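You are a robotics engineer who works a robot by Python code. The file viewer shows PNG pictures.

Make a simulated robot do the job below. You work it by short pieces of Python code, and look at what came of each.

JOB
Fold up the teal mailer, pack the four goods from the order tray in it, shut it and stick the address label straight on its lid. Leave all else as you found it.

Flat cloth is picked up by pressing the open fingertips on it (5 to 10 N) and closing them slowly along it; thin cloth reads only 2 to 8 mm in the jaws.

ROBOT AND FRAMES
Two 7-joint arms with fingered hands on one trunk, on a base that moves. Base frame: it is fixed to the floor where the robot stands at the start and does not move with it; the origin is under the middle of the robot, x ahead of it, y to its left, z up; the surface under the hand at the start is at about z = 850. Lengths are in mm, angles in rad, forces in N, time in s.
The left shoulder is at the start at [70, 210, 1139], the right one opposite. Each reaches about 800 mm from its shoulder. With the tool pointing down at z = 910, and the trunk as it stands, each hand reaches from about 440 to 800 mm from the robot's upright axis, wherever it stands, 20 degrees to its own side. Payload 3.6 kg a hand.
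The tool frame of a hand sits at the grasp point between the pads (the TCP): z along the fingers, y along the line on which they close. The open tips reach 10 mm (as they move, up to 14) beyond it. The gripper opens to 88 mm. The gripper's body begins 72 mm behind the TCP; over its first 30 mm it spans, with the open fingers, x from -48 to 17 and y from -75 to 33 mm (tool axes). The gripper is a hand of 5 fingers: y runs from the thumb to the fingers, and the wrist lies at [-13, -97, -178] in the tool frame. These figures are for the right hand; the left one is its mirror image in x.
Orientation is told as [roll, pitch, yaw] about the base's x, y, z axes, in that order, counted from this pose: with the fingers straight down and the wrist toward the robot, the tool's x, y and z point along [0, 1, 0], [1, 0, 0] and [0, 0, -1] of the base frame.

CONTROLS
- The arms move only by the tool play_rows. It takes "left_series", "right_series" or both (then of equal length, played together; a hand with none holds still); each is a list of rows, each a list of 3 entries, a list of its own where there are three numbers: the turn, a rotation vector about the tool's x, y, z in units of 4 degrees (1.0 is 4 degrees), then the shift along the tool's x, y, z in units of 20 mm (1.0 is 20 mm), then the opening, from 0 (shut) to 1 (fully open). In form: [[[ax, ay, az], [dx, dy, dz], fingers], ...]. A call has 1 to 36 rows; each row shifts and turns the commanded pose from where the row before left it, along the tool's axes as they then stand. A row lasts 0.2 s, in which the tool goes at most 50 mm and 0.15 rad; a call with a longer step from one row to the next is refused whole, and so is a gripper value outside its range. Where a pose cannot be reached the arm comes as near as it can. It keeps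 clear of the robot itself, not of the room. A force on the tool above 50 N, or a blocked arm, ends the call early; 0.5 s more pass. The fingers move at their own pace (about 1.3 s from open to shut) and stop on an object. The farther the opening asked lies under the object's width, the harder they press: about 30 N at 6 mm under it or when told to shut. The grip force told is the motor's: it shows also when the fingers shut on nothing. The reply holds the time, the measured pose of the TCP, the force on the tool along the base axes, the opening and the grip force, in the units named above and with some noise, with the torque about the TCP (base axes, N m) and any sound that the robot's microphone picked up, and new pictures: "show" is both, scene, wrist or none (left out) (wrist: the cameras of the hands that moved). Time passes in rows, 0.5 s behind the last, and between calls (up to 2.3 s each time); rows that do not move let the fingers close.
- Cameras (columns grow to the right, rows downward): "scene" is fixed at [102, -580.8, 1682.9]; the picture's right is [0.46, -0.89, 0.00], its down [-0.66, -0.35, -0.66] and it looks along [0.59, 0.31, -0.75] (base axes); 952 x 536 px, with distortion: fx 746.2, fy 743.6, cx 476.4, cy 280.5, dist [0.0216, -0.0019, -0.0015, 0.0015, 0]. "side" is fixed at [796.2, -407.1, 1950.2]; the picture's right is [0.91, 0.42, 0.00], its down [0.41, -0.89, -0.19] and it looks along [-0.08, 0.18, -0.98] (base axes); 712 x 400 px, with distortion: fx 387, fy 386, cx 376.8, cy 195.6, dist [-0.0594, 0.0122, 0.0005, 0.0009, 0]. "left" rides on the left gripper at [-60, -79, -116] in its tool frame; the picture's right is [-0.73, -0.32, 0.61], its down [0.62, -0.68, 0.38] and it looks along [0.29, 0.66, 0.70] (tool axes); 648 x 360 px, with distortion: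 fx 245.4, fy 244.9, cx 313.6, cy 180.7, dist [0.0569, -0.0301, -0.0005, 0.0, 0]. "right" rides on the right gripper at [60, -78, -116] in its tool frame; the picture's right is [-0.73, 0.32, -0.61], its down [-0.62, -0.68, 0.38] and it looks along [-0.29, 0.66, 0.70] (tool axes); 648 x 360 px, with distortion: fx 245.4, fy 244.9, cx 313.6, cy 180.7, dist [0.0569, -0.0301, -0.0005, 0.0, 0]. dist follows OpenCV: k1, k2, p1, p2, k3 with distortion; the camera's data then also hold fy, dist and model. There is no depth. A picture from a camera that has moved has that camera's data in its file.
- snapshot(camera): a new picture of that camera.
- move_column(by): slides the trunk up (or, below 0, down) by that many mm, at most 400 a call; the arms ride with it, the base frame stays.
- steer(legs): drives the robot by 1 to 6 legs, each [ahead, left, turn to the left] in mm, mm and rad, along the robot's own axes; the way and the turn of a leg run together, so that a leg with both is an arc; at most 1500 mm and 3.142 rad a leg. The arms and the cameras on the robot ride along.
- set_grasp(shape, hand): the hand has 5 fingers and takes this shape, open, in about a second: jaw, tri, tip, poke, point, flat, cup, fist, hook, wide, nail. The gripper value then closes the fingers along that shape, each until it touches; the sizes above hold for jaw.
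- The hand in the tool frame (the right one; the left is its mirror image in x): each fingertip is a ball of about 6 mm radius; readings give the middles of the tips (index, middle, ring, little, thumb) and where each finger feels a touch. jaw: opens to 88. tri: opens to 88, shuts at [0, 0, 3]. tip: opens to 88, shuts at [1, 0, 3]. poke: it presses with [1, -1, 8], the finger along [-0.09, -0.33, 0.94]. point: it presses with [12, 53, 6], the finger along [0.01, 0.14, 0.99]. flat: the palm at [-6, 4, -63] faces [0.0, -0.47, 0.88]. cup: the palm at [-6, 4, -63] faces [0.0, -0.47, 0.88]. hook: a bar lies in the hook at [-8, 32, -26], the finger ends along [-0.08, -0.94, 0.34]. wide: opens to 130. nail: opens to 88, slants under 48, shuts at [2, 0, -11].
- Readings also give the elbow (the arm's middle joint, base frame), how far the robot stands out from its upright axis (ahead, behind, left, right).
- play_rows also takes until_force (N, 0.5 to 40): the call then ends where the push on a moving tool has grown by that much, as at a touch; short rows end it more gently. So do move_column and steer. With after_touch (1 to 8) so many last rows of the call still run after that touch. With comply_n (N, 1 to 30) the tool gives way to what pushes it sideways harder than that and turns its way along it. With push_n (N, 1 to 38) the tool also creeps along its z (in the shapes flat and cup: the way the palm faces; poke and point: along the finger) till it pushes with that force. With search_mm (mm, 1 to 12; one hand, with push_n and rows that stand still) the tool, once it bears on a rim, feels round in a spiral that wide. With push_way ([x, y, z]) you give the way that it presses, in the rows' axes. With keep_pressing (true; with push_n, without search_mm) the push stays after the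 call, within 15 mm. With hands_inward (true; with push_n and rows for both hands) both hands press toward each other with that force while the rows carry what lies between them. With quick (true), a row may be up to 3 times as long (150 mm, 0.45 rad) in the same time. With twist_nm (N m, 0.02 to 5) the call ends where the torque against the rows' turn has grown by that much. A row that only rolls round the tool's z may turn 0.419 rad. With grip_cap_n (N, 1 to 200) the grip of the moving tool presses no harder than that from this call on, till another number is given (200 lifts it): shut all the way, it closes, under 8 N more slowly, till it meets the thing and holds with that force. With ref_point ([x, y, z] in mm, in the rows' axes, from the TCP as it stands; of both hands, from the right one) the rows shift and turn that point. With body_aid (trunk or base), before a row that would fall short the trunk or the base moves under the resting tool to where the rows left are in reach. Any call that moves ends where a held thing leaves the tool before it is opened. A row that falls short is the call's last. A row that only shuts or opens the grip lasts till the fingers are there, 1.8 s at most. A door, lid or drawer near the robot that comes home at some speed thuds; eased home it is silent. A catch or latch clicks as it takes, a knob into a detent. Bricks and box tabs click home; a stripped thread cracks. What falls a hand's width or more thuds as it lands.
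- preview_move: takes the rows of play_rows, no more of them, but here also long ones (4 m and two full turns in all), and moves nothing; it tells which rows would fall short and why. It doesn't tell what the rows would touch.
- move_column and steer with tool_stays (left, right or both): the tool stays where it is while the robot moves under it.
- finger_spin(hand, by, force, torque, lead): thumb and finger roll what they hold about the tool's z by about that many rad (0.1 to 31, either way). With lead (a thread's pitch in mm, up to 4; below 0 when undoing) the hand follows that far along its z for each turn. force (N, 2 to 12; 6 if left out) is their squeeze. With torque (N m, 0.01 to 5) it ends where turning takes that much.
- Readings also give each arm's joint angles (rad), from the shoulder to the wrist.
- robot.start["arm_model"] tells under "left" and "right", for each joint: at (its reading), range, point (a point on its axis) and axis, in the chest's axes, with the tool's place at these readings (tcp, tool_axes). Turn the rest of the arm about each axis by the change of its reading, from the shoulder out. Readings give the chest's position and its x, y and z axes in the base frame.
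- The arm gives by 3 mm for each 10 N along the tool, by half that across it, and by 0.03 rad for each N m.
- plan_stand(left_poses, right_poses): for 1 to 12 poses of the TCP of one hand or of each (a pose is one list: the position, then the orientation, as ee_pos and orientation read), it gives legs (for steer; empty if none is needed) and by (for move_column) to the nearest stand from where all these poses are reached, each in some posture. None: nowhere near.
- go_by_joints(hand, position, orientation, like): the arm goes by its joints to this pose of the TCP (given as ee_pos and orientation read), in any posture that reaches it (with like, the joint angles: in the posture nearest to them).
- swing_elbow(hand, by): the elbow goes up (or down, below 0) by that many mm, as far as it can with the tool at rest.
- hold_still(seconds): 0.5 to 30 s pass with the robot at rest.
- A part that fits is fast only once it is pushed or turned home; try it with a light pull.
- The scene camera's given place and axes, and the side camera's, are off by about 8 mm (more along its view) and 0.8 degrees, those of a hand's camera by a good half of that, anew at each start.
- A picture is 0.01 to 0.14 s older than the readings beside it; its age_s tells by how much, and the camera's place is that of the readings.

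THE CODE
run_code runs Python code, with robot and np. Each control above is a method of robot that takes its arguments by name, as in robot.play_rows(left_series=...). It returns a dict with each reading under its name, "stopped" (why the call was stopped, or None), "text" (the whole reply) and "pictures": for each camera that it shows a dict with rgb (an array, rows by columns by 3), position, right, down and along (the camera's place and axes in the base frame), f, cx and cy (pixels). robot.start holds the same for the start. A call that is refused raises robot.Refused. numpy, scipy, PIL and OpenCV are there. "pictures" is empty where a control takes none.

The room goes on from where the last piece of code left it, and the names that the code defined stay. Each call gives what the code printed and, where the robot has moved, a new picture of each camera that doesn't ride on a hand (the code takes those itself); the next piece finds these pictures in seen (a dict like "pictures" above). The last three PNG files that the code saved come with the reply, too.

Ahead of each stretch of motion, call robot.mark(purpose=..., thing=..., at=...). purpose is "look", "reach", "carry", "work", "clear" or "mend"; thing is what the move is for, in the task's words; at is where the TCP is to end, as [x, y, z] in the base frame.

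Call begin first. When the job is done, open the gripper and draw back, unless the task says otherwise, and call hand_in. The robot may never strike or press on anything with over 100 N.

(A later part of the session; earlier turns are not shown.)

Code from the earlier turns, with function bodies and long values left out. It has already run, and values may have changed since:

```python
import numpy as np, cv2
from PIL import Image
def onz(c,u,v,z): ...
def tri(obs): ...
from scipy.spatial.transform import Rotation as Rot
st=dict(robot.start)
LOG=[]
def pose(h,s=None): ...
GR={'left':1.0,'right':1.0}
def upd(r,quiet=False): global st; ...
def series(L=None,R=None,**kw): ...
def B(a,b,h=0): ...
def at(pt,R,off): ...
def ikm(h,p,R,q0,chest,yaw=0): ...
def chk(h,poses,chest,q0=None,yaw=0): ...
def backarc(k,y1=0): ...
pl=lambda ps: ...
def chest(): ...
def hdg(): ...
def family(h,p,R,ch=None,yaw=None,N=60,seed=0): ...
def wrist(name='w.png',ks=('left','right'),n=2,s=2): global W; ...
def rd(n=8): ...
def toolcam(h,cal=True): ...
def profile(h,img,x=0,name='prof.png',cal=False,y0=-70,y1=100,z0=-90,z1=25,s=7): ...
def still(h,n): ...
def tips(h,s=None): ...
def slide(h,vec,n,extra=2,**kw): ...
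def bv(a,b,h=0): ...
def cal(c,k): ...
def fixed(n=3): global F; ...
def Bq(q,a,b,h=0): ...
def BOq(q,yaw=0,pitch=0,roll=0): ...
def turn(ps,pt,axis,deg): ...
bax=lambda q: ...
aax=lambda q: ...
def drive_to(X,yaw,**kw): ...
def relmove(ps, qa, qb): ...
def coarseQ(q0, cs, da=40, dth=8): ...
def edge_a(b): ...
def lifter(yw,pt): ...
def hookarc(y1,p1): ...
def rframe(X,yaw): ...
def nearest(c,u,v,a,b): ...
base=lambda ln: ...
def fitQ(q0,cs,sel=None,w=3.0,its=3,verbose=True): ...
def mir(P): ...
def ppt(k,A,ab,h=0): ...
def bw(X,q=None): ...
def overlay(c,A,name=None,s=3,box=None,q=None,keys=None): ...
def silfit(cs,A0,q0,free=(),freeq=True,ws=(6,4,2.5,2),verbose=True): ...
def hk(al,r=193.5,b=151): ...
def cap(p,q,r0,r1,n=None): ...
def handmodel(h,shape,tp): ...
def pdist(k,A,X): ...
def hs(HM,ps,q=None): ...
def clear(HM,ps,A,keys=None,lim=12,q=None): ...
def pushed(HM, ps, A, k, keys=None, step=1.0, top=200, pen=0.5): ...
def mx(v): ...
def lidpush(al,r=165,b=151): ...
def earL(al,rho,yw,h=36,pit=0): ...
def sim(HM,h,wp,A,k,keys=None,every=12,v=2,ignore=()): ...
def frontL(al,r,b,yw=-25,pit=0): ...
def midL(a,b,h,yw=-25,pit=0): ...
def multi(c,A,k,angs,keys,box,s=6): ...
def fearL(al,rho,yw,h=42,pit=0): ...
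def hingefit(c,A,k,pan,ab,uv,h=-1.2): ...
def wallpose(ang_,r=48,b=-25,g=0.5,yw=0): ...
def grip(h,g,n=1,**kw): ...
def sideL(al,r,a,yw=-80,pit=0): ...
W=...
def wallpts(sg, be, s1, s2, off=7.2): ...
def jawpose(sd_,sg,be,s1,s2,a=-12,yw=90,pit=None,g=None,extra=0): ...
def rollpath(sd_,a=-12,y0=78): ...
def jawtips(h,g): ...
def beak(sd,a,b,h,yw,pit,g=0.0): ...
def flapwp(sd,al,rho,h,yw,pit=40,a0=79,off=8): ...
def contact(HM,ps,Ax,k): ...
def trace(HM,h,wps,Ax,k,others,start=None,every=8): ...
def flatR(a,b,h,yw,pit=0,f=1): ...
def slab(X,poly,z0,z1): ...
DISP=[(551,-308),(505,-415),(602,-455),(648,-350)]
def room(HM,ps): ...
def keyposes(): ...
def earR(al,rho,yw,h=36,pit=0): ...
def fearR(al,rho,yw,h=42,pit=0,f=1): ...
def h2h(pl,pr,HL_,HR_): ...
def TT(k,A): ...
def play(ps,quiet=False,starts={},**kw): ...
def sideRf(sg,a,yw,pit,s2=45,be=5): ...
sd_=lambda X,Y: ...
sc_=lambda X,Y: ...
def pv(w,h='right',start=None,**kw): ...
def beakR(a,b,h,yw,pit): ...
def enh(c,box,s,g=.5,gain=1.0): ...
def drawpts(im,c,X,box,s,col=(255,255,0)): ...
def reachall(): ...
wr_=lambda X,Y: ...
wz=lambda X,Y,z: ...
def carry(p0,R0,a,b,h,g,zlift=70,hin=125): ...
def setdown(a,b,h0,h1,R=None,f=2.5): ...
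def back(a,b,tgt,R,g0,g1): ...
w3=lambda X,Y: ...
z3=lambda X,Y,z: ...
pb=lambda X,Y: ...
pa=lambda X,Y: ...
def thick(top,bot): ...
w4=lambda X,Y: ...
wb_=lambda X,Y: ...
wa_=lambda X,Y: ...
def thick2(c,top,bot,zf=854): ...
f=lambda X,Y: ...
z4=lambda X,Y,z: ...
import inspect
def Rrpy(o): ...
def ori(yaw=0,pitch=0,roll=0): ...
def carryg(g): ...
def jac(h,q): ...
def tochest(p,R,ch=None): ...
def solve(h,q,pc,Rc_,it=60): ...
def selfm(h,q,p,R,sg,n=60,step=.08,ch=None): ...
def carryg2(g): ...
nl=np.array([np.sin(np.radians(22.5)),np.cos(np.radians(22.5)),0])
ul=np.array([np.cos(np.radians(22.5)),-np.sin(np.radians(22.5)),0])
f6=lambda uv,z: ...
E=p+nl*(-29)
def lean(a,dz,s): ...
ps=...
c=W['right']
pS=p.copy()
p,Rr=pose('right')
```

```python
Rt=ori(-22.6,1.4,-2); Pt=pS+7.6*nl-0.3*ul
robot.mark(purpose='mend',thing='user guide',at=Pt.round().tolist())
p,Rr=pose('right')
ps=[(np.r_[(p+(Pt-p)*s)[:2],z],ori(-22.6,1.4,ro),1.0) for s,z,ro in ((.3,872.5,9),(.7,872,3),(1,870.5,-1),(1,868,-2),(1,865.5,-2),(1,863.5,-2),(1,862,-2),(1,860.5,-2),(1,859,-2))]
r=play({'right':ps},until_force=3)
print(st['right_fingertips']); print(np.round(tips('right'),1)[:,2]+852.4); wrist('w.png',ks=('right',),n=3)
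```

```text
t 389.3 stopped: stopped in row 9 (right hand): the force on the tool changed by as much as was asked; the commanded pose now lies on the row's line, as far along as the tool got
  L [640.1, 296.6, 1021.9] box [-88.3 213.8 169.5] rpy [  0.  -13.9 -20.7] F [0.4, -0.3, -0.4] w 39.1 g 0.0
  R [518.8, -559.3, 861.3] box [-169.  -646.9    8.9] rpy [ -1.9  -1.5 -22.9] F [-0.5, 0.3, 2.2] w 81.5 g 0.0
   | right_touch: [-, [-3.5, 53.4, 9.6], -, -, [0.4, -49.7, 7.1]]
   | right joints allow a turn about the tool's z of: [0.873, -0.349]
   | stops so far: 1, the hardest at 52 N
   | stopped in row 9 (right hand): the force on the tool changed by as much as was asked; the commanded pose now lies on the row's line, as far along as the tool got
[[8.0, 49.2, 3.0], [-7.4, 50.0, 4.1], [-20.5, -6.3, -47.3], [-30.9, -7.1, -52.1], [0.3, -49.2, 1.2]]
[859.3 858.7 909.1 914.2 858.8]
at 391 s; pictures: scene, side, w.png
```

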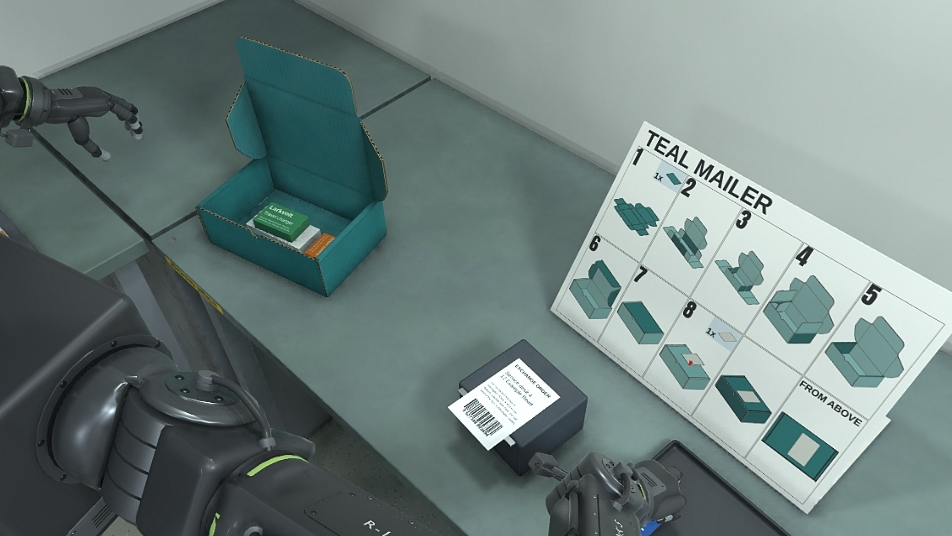

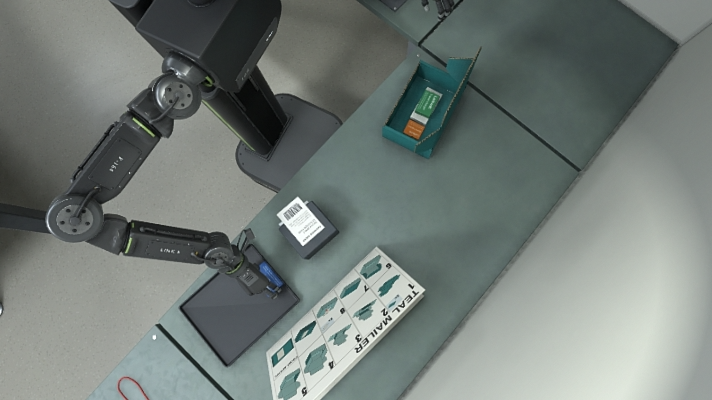

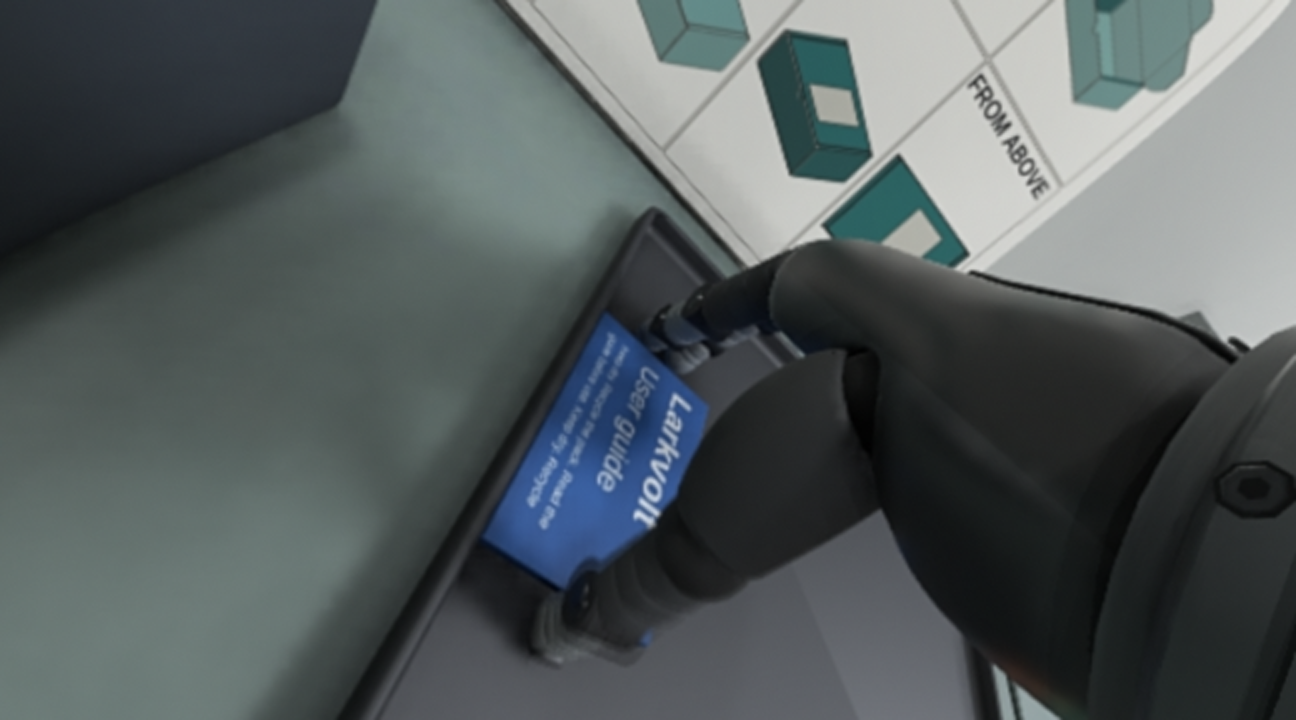

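```python
wrist('w.png',ks=('right',),n=3); c=W['right']
Image.fromarray(enh(c,(205,135,385,345),6,.55)).save('a.png')
r=robot.snapshot(camera='right'); print({k:v for k,v in r.items() if k not in('pictures','text')})
```

```text
{'stopped': None, 'taken': ''}
at 391 s; pictures: w.png, a.png
```

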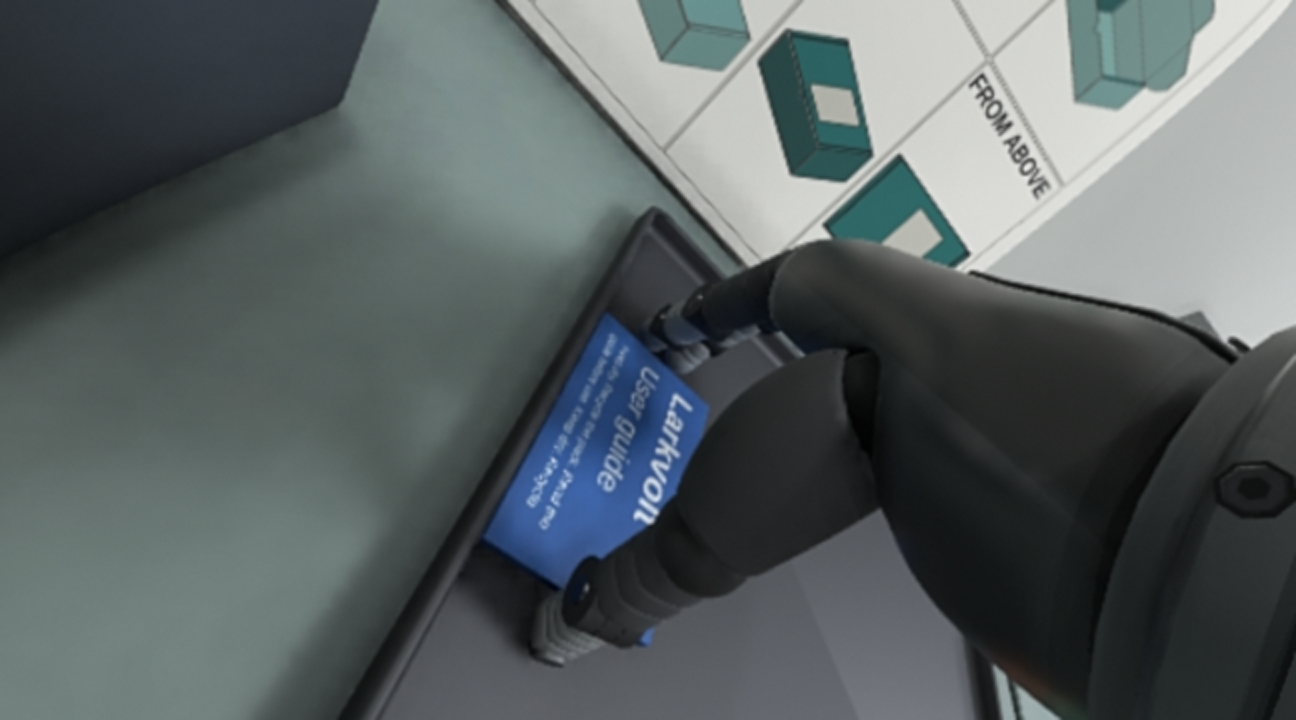

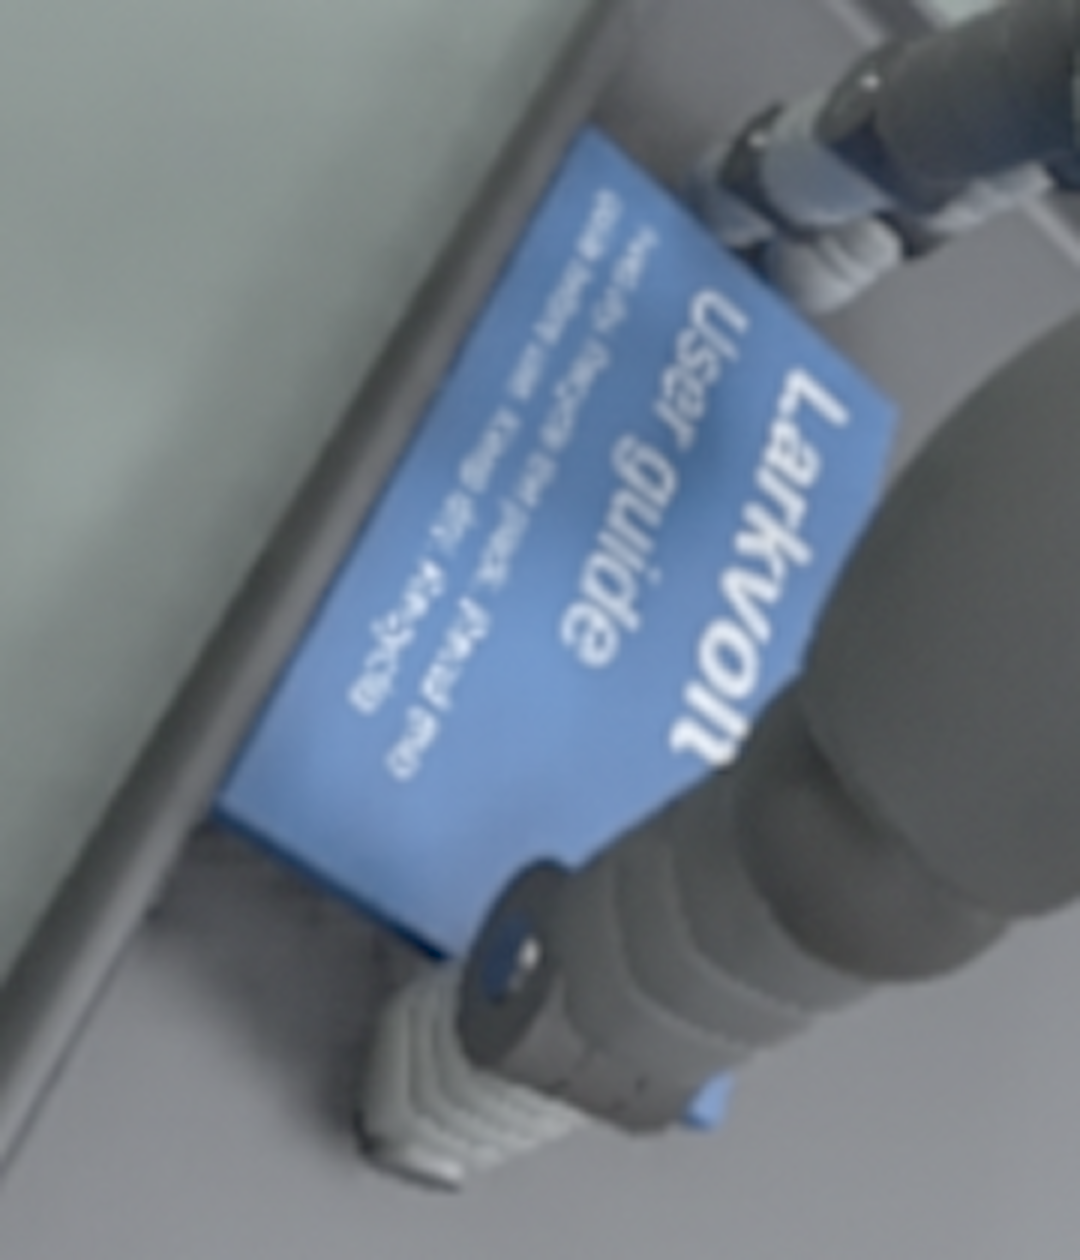

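```python
p,Rr=pose('right')
ps=[(p+[0,0,-.2],Rt,g_) for g_ in (1.,.94,.88,.88,.88,.88,.88)]
r=play({'right':ps},push_n=4,grip_cap_n=1.5)
print(st['right_fingertips']); print(np.round(tips('right'),1)[:,2]+852.4)
```

```text
t 392.3 stopped: None
  L [639.9, 296.7, 1021.9] box [-88.5 213.9 169.5] rpy [  0.  -13.9 -20.7] F [0.0, -0.1, 0.5] w 39.1 g 0.2
  R [516.9, -558.4, 863.2] box [-170.9 -646.1   10.8] rpy [ -1.9  -1.3 -22.6] F [-1.2, 0.4, 4.6] w 79.3 g 1.1
   | left_mean force: [0.04, 0.04, 0.07]
   | right_mean force: [-0.25, 0.0, 4.63]
   | right_touch: [[6.9, 42.8, 4.6], [-4.7, 46.0, 7.0], -, -, [0.5, -44.4, 4.4]]
   | right joints allow a turn about the tool's z of: [1.047, -0.349]
   | stops so far: 1, the hardest at 52 N
[[6.6, 47.0, 3.0], [-7.2, 47.5, 2.2], [-21.2, -5.3, -49.8], [-30.5, -6.7, -52.8], [0.4, -48.6, 2.2]]
[861.1 862.3 913.6 916.8 859.9]
at 392 s; pictures: scene, side
```

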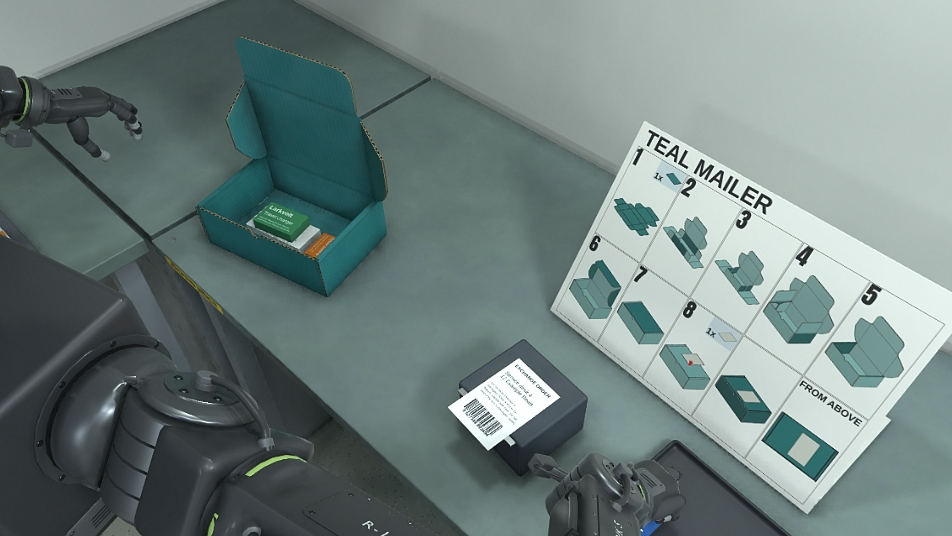

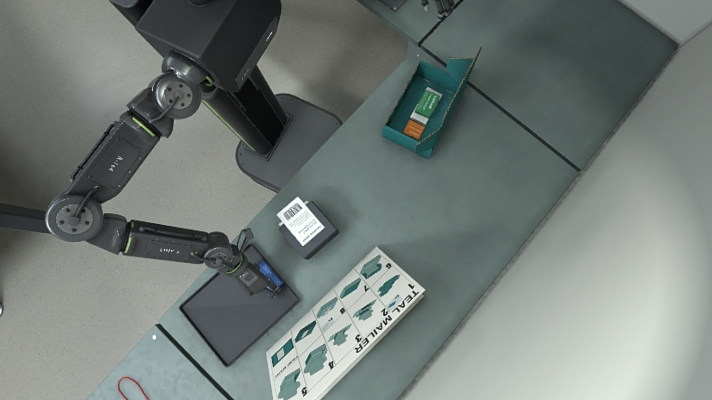

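```python
p,Rr=pose('right')
robot.mark(purpose='work',thing='user guide',at=(p+nl*14+[0,0,4]).round().tolist())
G=p+Rr@np.array([0,0,5.])
def hop(a,dz,s):
    M=Rot.from_rotvec(ul*np.radians(a)).as_matrix(); return (G+M@(p-G)+nl*s+[0,0,dz],M@Rr,.88)
ps=[hop(*x) for x in ((0,17,0),(5,17,14),(12,12,14.5),(14,8.7,14.5),(14,6.5,14.5),(14,5.2,14.5))]
r=play({'right':ps})
print(st['right_fingertips']); print(np.round(tips('right'),1)[:,2]+852.4); wrist('w.png',ks=('right',),n=4)
Image.fromarray(enh(W['right'],(205,135,385,345),6,.55)).save('a.png')
```

```text
t 393.3 stopped: stopped in row 3 (right hand): the held thing left the tool; the commanded pose is now the measured one
  L [640.4, 296.1, 1022.0] box [-88.  213.3 169.6] rpy [  0.1 -13.9 -20.7] F [0.3, 0.7, -0.3] w 39.1 g 0.1
  R [519.1, -556.7, 876.7] box [-168.8 -644.3   24.3] rpy [ -0.6  -1.4 -22.5] F [0.1, 0.7, -0.4] w 78.6 g 0.1
   | right joints allow a turn about the tool's z of: [0.873, -0.349]
   | stops so far: 1, the hardest at 52 N
   | stopped in row 3 (right hand): the held thing left the tool; the commanded pose is now the measured one
[[6.6, 45.0, 3.3], [-7.0, 44.3, 3.4], [-21.1, -5.3, -47.1], [-29.9, -6.9, -52.3], [0.0, -45.0, 3.1]]
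[874.5 874.5 923.9 929.1 872.5]
at 393 s; pictures: scene, side, w.png, a.png
```

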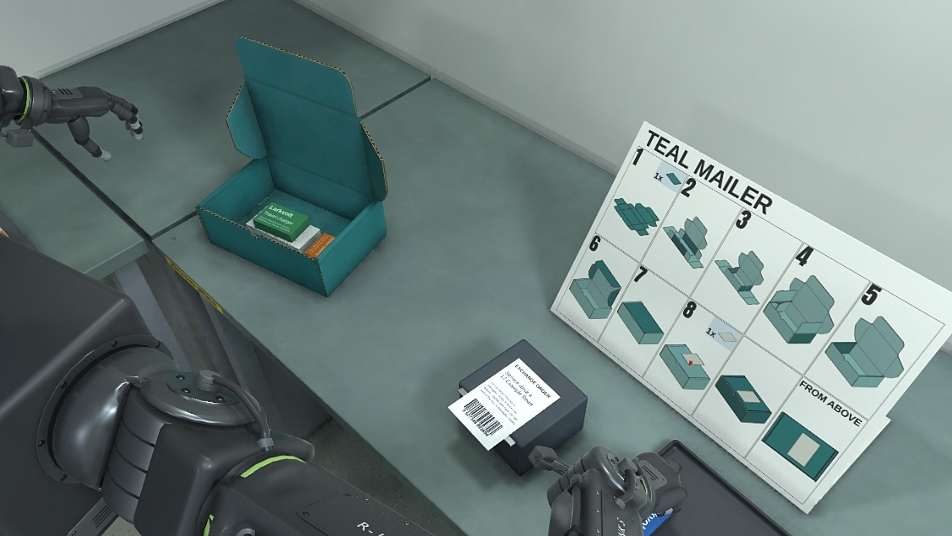

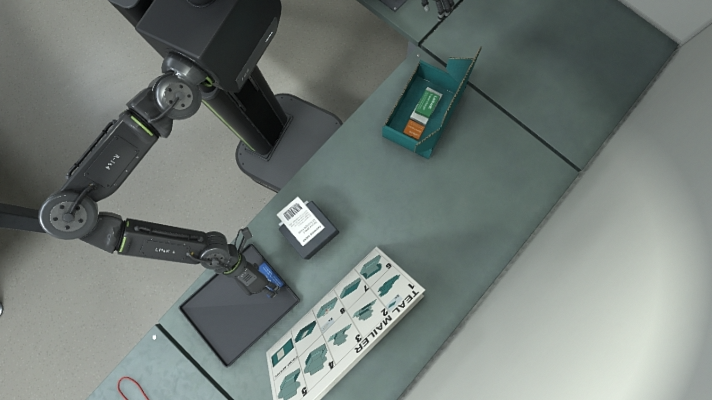

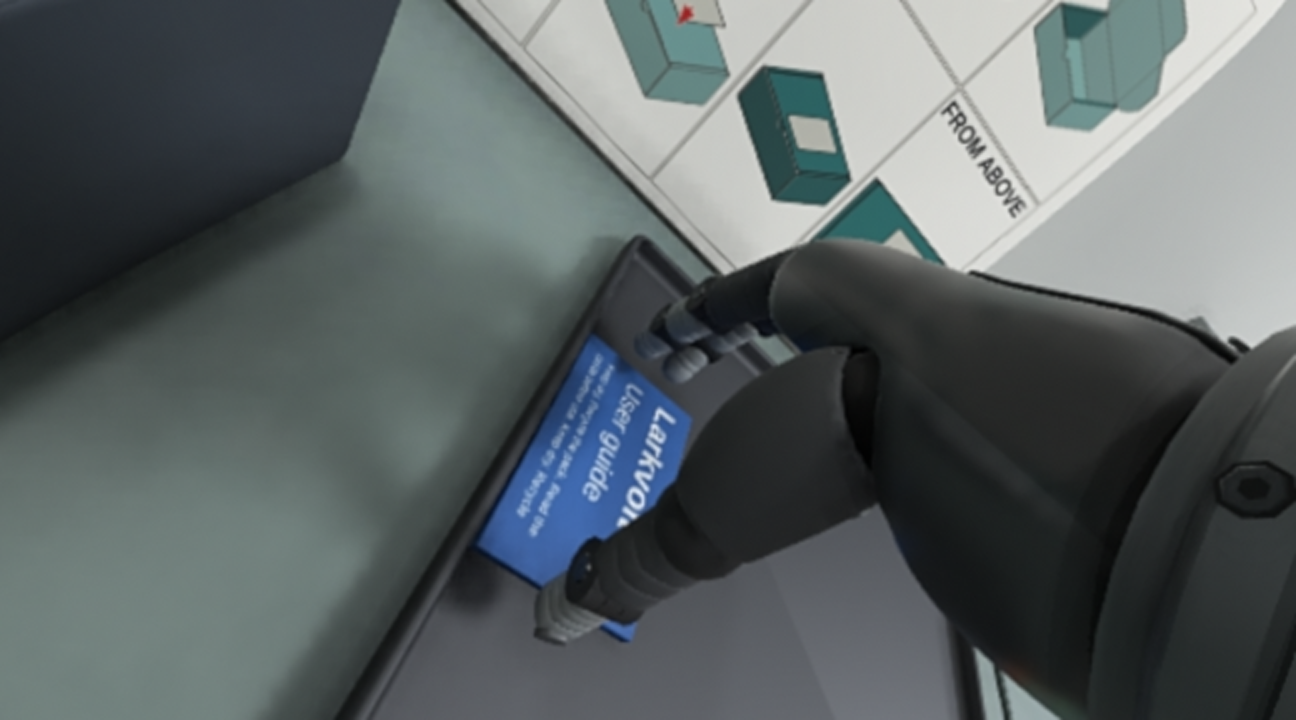

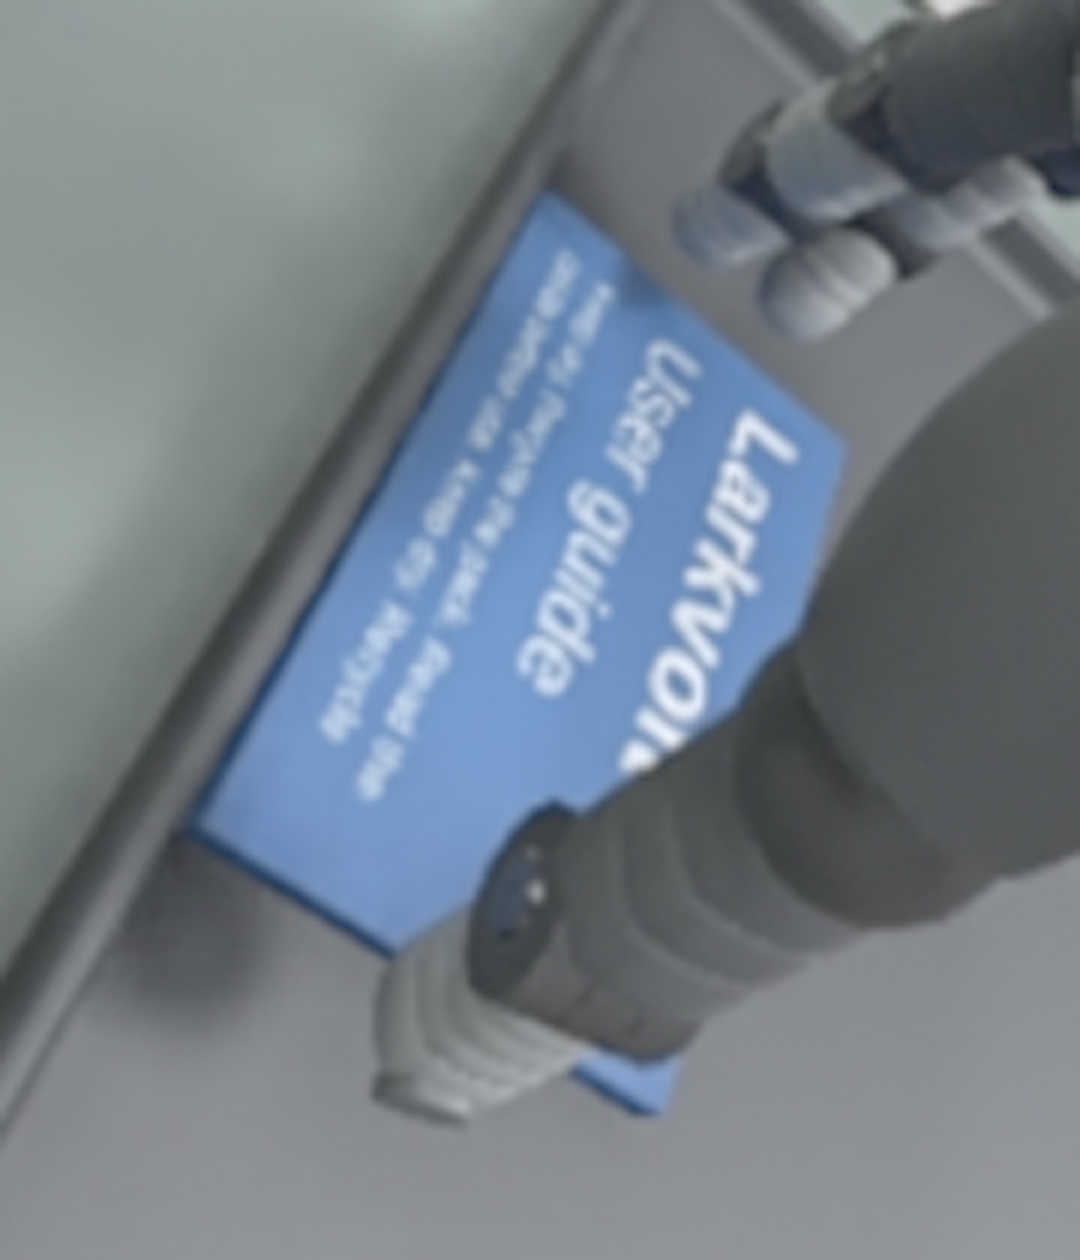

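```python
for e in LOG:
    if 'time_s' not in e or e['time_s']>275: continue
    for h in ('left','right'):
        F_=np.array(e.get(h+'_force',[0,0,0]))
        if np.linalg.norm(F_)>5 and h+'_touch' in e['text'] and e[h+'_grasp_force']<3 and e[h+'_shape']!='nail':
            T=e[h+'_touch']; tp=e[h+'_fingertips']
            d=[np.round(np.array(t)-np.array(c_),0).tolist() if t else None for t,c_ in zip(T,tp)]
            print(h[0],e['time_s'],e[h+'_shape'],np.round(e[h+'_ee_pos']).tolist(),np.degrees(e[h+'_orientation']).round(0).tolist(),'F',F_.tolist(),'ratio %.2f'%(np.hypot(*F_[:2])/abs(F_[2]+1e-6)),d)
```

```text
r 12.6 jaw [679.0, -91.0, 862.0] [-0.0, -0.0, 28.0] F [-0.1, -1.5, 11.8] ratio 0.13 [[4.0, 1.0, 7.0], [3.0, 1.0, 6.0], None, None, [3.0, -2.0, 8.0]]
r 14.5 jaw [679.0, -91.0, 862.0] [0.0, -0.0, 28.0] F [-0.7, 0.2, 13.0] ratio 0.06 [[2.0, 1.0, 7.0], [2.0, -0.0, 6.0], None, None, [3.0, -2.0, 8.0]]
r 16.5 jaw [678.0, -91.0, 862.0] [-0.0, 0.0, 28.0] F [0.2, -1.1, 11.5] ratio 0.10 [None, None, None, None, [3.0, -3.0, 7.0]]
r 18.4 jaw [678.0, -91.0, 862.0] [-0.0, -0.0, 28.0] F [-2.2, -1.7, 10.0] ratio 0.28 [[3.0, 0.0, 5.0], None, None, None, [2.0, -4.0, 7.0]]
r 20.7 jaw [680.0, -91.0, 862.0] [0.0, -0.0, 28.0] F [0.2, 0.3, 13.5] ratio 0.03 [[3.0, 0.0, 7.0], None, None, None, [4.0, -3.0, 8.0]]
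r 23.5 jaw [678.0, -91.0, 863.0] [-0.0, 0.0, 28.0] F [-1.2, -0.2, 12.9] ratio 0.09 [None, None, None, None, [4.0, -3.0, 7.0]]
r 25.1 jaw [679.0, -90.0, 862.0] [0.0, -0.0, 28.0] F [-0.4, 0.1, 11.5] ratio 0.04 [[3.0, 1.0, 7.0], None, None, None, [4.0, -3.0, 9.0]]
r 26.6 jaw [680.0, -89.0, 862.0] [0.0, -0.0, 28.0] F [0.3, 0.8, 24.1] ratio 0.04 [[3.0, 1.0, 7.0], [2.0, -2.0, 7.0], None, None, [2.0, -2.0, 8.0]]
r 27.9 jaw [680.0, -90.0, 862.0] [0.0, -0.0, 28.0] F [1.2, 0.9, 23.3] ratio 0.06 [[3.0, 1.0, 6.0], [3.0, -2.0, 6.0], None, None, [3.0, -3.0, 7.0]]
r 29.8 jaw [680.0, -89.0, 863.0] [0.0, -0.0, 28.0] F [1.3, 3.5, 23.0] ratio 0.16 [[4.0, 1.0, 7.0], [3.0, -1.0, 8.0], None, None, [3.0, -1.0, 7.0]]
r 33.0 jaw [680.0, -89.0, 863.0] [-0.0, -0.0, 28.0] F [2.6, 2.4, 24.6] ratio 0.14 [[2.0, 1.0, 7.0], None, None, None, [3.0, -3.0, 7.0]]
r 35.5 jaw [680.0, -90.0, 863.0] [-0.0, -0.0, 28.0] F [0.7, 1.0, 23.5] ratio 0.05 [[5.0, 2.0, 7.0], [3.0, -2.0, 7.0], None, None, [4.0, -3.0, 9.0]]
r 38.9 jaw [679.0, -91.0, 863.0] [0.0, 0.0, 28.0] F [-0.4, -1.4, 24.3] ratio 0.06 [[3.0, 2.0, 8.0], [3.0, -2.0, 7.0], None, None, [2.0, -2.0, 8.0]]
r 49.3 jaw [656.0, -76.0, 860.0] [-0.0, -1.0, 39.0] F [-1.7, -0.4, 9.0] ratio 0.19 [None, [2.0, 2.0, 5.0], None, None, None]
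r 51.8 jaw [619.0, -62.0, 861.0] [-0.0, -1.0, 34.0] F [2.6, -0.1, 10.6] ratio 0.25 [None, [2.0, 3.0, 6.0], None, None, [2.0, -4.0, 6.0]]
r 61.3 wide [668.0, -61.0, 845.0] [-0.0, -1.0, 54.0] F [-1.1, -1.3, 12.2] ratio 0.14 [[-0.0, 0.0, 4.0], [1.0, 4.0, 4.0], None, None, [0.0, -0.0, 6.0]]
r 63.2 wide [636.0, -50.0, 846.0] [-1.0, -1.0, 50.0] F [5.0, -1.0, 13.1] ratio 0.39 [None, [1.0, 4.0, 6.0], None, None, [-1.0, 0.0, 4.0]]
r 69.9 flat [632.0, -70.0, 809.0] [-4.0, -20.0, 44.0] F [0.2, 0.3, 9.1] ratio 0.04 [[0.0, -3.0, 5.0], [-0.0, -2.0, 3.0], [0.0, -2.0, 2.0], None, [-0.0, -1.0, 6.0]]
r 72.0 flat [602.0, -57.0, 810.0] [-3.0, -20.0, 39.0] F [7.1, -2.1, 11.7] ratio 0.63 [[1.0, -2.0, 4.0], [0.0, -2.0, 3.0], [0.0, -2.0, 4.0], None, None]
r 266.3 jaw [707.0, -53.0, 990.0] [-0.0, -40.0, 38.0] F [1.8, -9.5, -2.7] ratio 3.58 [[-0.0, 13.0, -68.0], [2.0, 13.0, -8.0], None, None, None]
at 393 s; pictures: none, as the robot has not moved
```

```python
c=W['right']; p,Rr=pose('right'); F=fixed(3)
f2=lambda uv,z: onz(c,*((np.array(uv)+.5)/2-.5),z)
for nm,X in [('NL',f6((195,825),858)),('FL',f6((550,188),858)),('FR',f6((848,447),858)),('NR',f6((660,1108),858)),('left rim out',f6((0,975),864)),('left rim out',f6((605,0),864)),('far rim out',f6((812,0),864)),('far rim out',f6((1078,243),864)),('far rim out',f2((655,243),864)),('card foot',f2((447,2),850)),('card foot',f2((640,200),850)),('card foot',f2((720,276),850))]:
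    print(nm,X.round(1),'along',round((X-p)@ul,1),'left',round((X-p)@nl,1))
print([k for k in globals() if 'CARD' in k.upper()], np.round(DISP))
# card top corners from the two fixed cameras
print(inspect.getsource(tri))
Image.fromarray(enh(F['side'],(250,230,450,400),5,.9)).save('a.png')
```

```text
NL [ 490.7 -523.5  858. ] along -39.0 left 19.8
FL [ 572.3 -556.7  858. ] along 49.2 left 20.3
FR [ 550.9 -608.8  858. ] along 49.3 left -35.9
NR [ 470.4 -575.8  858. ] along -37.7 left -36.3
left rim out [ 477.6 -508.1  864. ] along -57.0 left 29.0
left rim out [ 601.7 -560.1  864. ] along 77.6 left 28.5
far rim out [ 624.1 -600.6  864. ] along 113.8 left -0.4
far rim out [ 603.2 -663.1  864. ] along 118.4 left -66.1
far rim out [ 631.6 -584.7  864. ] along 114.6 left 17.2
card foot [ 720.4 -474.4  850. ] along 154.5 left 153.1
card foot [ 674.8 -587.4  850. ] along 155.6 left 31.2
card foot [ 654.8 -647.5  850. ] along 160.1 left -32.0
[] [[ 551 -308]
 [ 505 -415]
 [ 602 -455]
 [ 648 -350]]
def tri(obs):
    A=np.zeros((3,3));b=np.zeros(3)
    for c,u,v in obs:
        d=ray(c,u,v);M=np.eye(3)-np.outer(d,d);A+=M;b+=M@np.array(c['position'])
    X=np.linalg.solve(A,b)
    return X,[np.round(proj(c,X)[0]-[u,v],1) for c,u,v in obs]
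at 393 s; pictures: a.png
```

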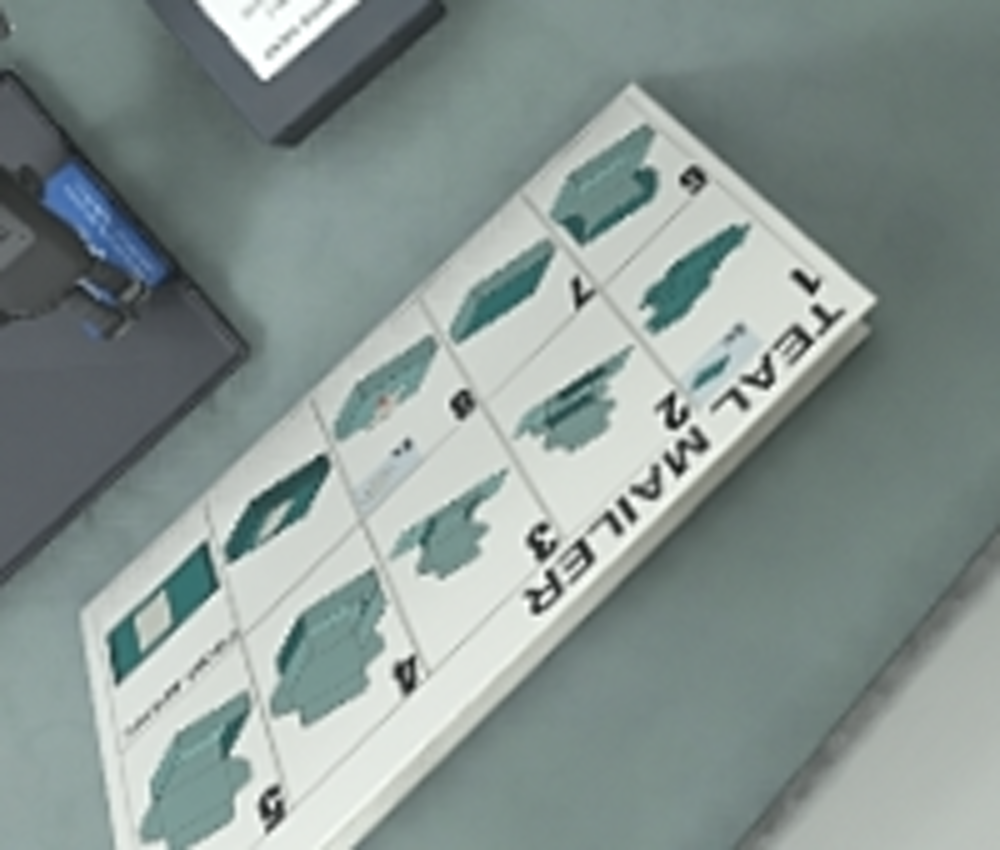

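```python
Xt,e1=tri([(F['scene'],643,121),(F['side'],425,289.6)]); Xb,e2=tri([(F['scene'],551,311),(F['side'],376.2,246)])
print(Xt.round(),Xb.round(),e1,e2,(Xt-Xb)@ul,(Xt-Xb)[2],np.degrees(np.arctan2((Xt-Xb)@ul,(Xt-Xb)[2])))
Lg,tg,Rb=86.3,4.0,5.6; ZF=853.4
def thumb_uz(gam,drel):
    th0=np.arcsin((5.8-tg)/Rb); rel=np.radians(gam+drel); g_=np.radians(gam)
    if rel<th0: s,n=Lg+Rb*np.cos(th0-rel),tg+Rb*np.sin(th0-rel)
    elif rel<th0+tg/Rb: s,n=Lg+Rb,tg-Rb*(rel-th0)
    else: b=rel-th0-tg/Rb; s,n=Lg+Rb*np.cos(b),-Rb*np.sin(b)
    return np.array([-tg*np.sin(g_)-s*np.cos(g_)+n*np.sin(g_),s*np.sin(g_)+n*np.cos(g_)])
for gam,dp in ((0,0),(10,0),(20,0),(30,0),(40,3),(50,10),(58,20),(62,35),(62,50)):
    T=thumb_uz(gam,dp); ps_=np.radians(1.5+dp); Fg=T+114.7*np.array([np.cos(ps_),np.sin(ps_)])
    print(gam,dp,T.round(1),Fg.round(1),'card at',round(47+(Fg[1]+4)*(Xt-Xb)@ul/(Xt-Xb)[2]))
# preview of the whole sequence
U0=p+ul*(43.5+58)+nl*(-6.0); U0[2]=ZF   # foot of the far rim on the guide's centre line
TH=np.array([0,-57.7,-3.3])
def thp(u,z,psi,g=.79): R_=ori(-22.5,psi); return (U0+ul*u+[0,0,z]-R_@TH,R_,g)
seq=[thp(-155,12,8.5),thp(-155,6,8.5),thp(-97,6,8.5),thp(-92,6,1.5)]+[thp(*thumb_uz(g_,d_),1.5+d_) for g_,d_ in ((10,0),(20,0),(30,0),(40,3),(50,10),(58,20),(62,35),(62,50),(62,56))]
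r=pv(seq); print(chk('right',seq,chest(),yaw=hdg()))
```

```text
[ 902. -395. 1112.] [ 761. -343.  853.] [array([1. , 0.2]), array([ 0.1, -0.6])] [array([-0.9, -0.1]), array([-0.1,  0.4])] 150.41904584511954 259.637693361109 30.08551869168427
0 0 [-91.6   5.8] [23.1  8.8] card at 54
10 0 [-90.3  20.7] [24.4 23.7] card at 63
20 0 [-86.4  35.1] [28.3 38.1] card at 71
30 0 [-80.1  48.5] [34.5 51.5] card at 79
40 3 [-71.9  60.3] [42.4 69.3] card at 89
50 10 [-62.2  70.4] [50.2 93.2] card at 103
58 20 [-53.4  76.8] [ 53.3 118.8] card at 118
62 35 [-49.1  78.5] [ 43.1 146.8] card at 134
62 50 [-49.6  77.1] [ 21.8 166.9] card at 146
17 every row is in reach
0.47 0.48 0.66 0.75 0.72 0.71 0.72 0.70 0.66 0.60 0.54 0.46 0.31
at 393 s; pictures: scene, side
```

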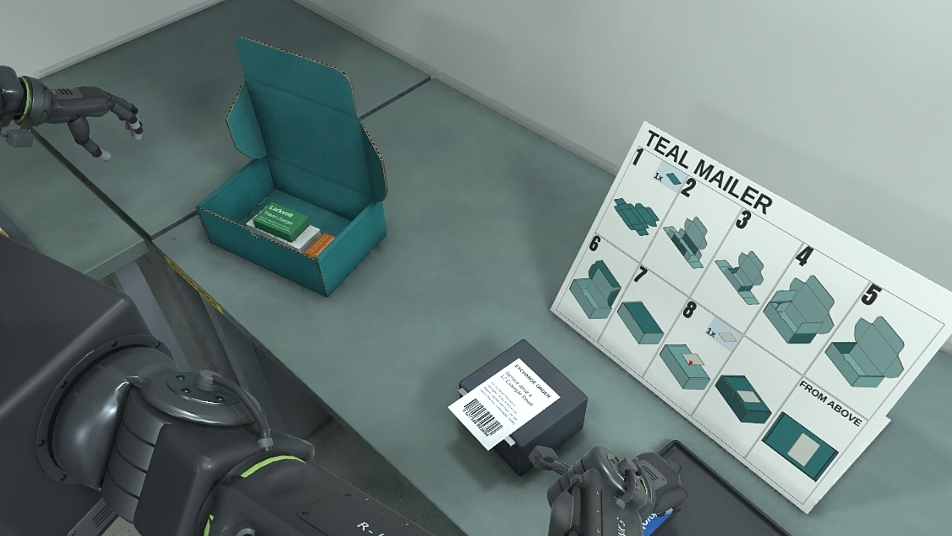

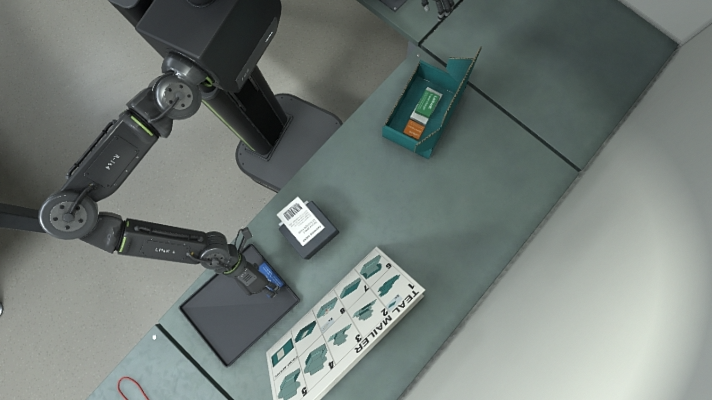

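```python
robot.mark(purpose='mend',thing='user guide',at=thp(-97,6,8.5)[0].round().tolist())
r=upd(robot.set_grasp(shape='wide',hand='right'),True); GR['right']=1.0
ps=series(R=[thp(-155,12,8.5)+(8,)],blend=1.0)['right']+[thp(-155,z,8.5) for z in (10,8.5,7,5.5,4,2.5)]
r=play({'right':ps},until_force=2,grip_cap_n=8)
def th_now():
    p,R_=pose('right'); X=p+R_@np.array(st['right_fingertips'][4])-U0; return np.array([X@ul,X[2],X@nl]).round(1)
print(st['right_fingertips'],th_now()); wrist('w.png',ks=('right',),n=2)
```

```text
t 396.5 stopped: stopped in row 9 (right hand): the force on the tool changed by as much as was asked; the commanded pose now lies on the row's line, as far along as the tool got
  L [640.2, 296.1, 1022.0] box [-88.2 213.3 169.6] rpy [  0.1 -13.9 -20.7] F [-0.4, -0.1, 0.6] w 39.1 g 0.1
  R [521.8, -564.1, 866.0] box [-165.8 -651.5   13.6] rpy [ -0.1  -8.5 -22.5] F [0.3, 0.6, 0.2] w 102.7 g 0.0
   | right_touch: [-, -, -, -, [0.5, -59.5, 4.1]]
   | right joints allow a turn about the tool's z of: [1.047, -2.269]
   | stops so far: 1, the hardest at 52 N
   | stopped in row 9 (right hand): the force on the tool changed by as much as was asked; the commanded pose now lies on the row's line, as far along as the tool got
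[[5.8, 57.8, -2.1], [-8.7, 58.0, -0.8], [-22.3, 57.6, -3.4], [-37.5, 54.3, -21.3], [0.7, -58.4, -2.7]] [-154.3    6.7    0.9]
at 397 s; pictures: scene, side, w.png
```

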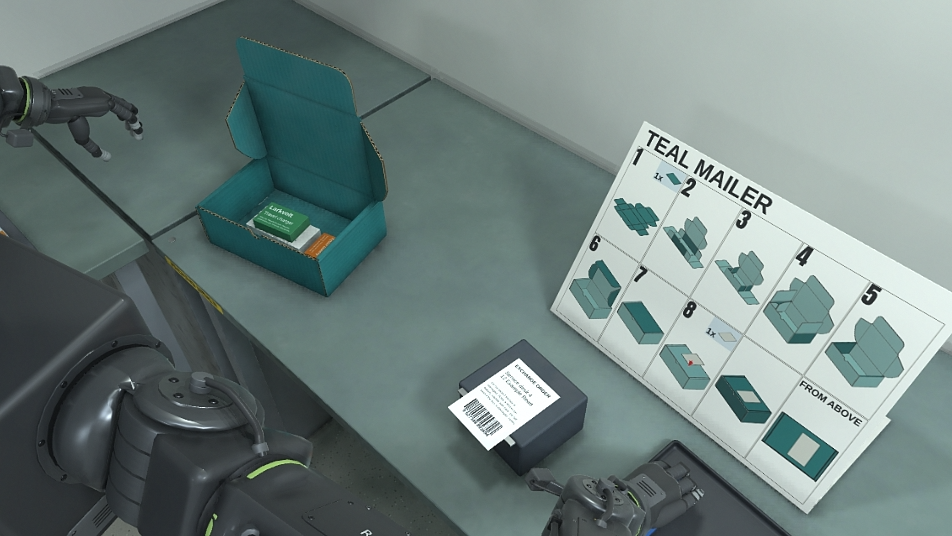

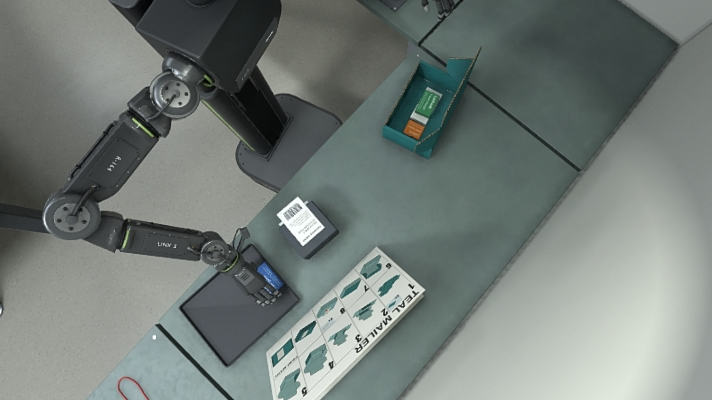

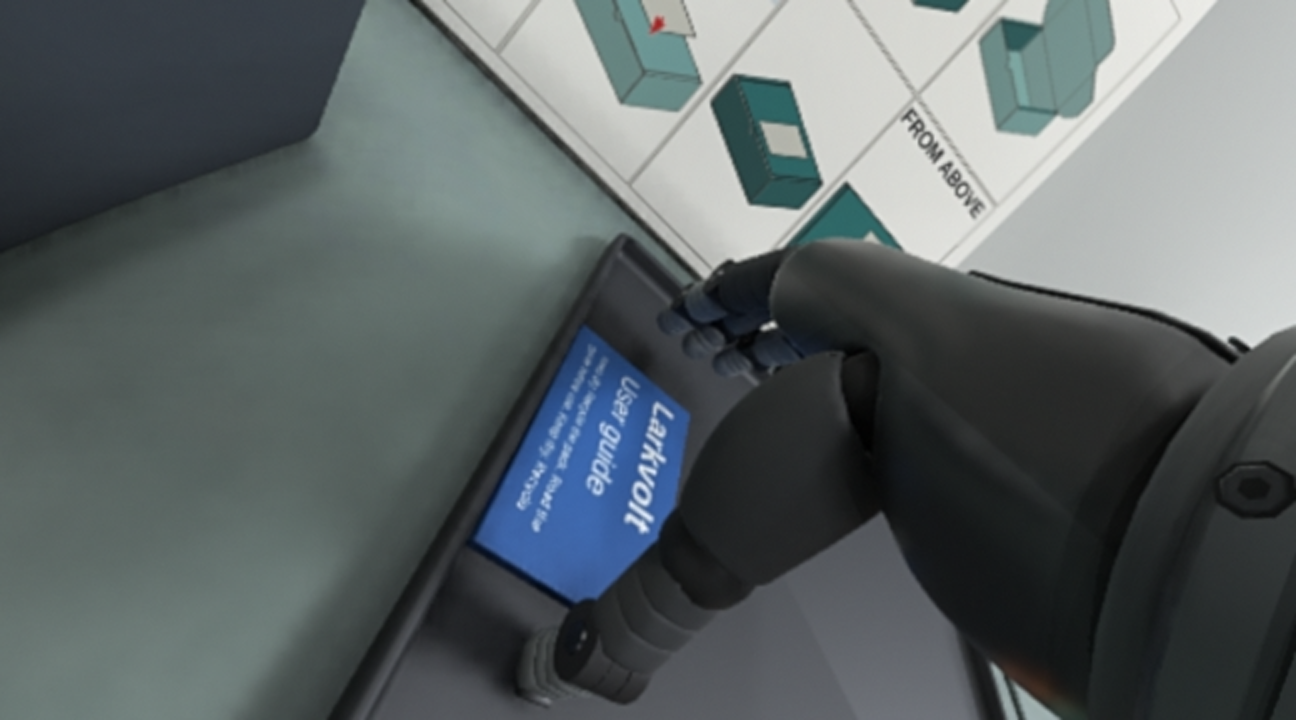

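```python
TH=np.array([0.3,-58,-3.0])
p,Rr=pose('right'); t0=th_now(); zt=(p+Rr@TH-U0)[2]; print(zt)
ps=[thp(u,zt,psi) for u,psi in ((-151,8.5),(-144,8.5),(-135,8.5),(-126,8.5),(-117,8.5),(-109,8.5),(-102,8),(-99,6),(-98,4),(-98,2.5))]
r=play({'right':ps},push_n=1.5)
print(st['right_fingertips'],th_now()); wrist('w.png',ks=('right',),n=4)
Image.fromarray(enh(W['right'],(205,115,385,355),5,.55)).save('a.png')
```

```text
7.014208745359838
t 399.0 stopped: None
  L [640.3, 296.1, 1022.0] box [-88.1 213.3 169.6] rpy [  0.1 -13.9 -20.7] F [-0.2, 0.9, -0.6] w 39.1 g 0.0
  R [571.5, -585.4, 860.2] box [-115.1 -670.5    7.8] rpy [  0.   -2.7 -22.5] F [-0.3, 0.2, 0.8] w 102.6 g 0.1
   | right_touch: [-, -, -, -, [0.3, -57.0, 3.4]]
   | right joints allow a turn about the tool's z of: [1.222, -0.175]
   | stops so far: 1, the hardest at 52 N
[[5.8, 57.8, -2.1], [-8.7, 58.0, -0.8], [-22.3, 57.6, -3.4], [-37.5, 54.3, -21.3], [0.3, -58.9, -3.2]] [-101.1    7.2   -0.1]
at 399 s; pictures: scene, side, w.png, a.png
```

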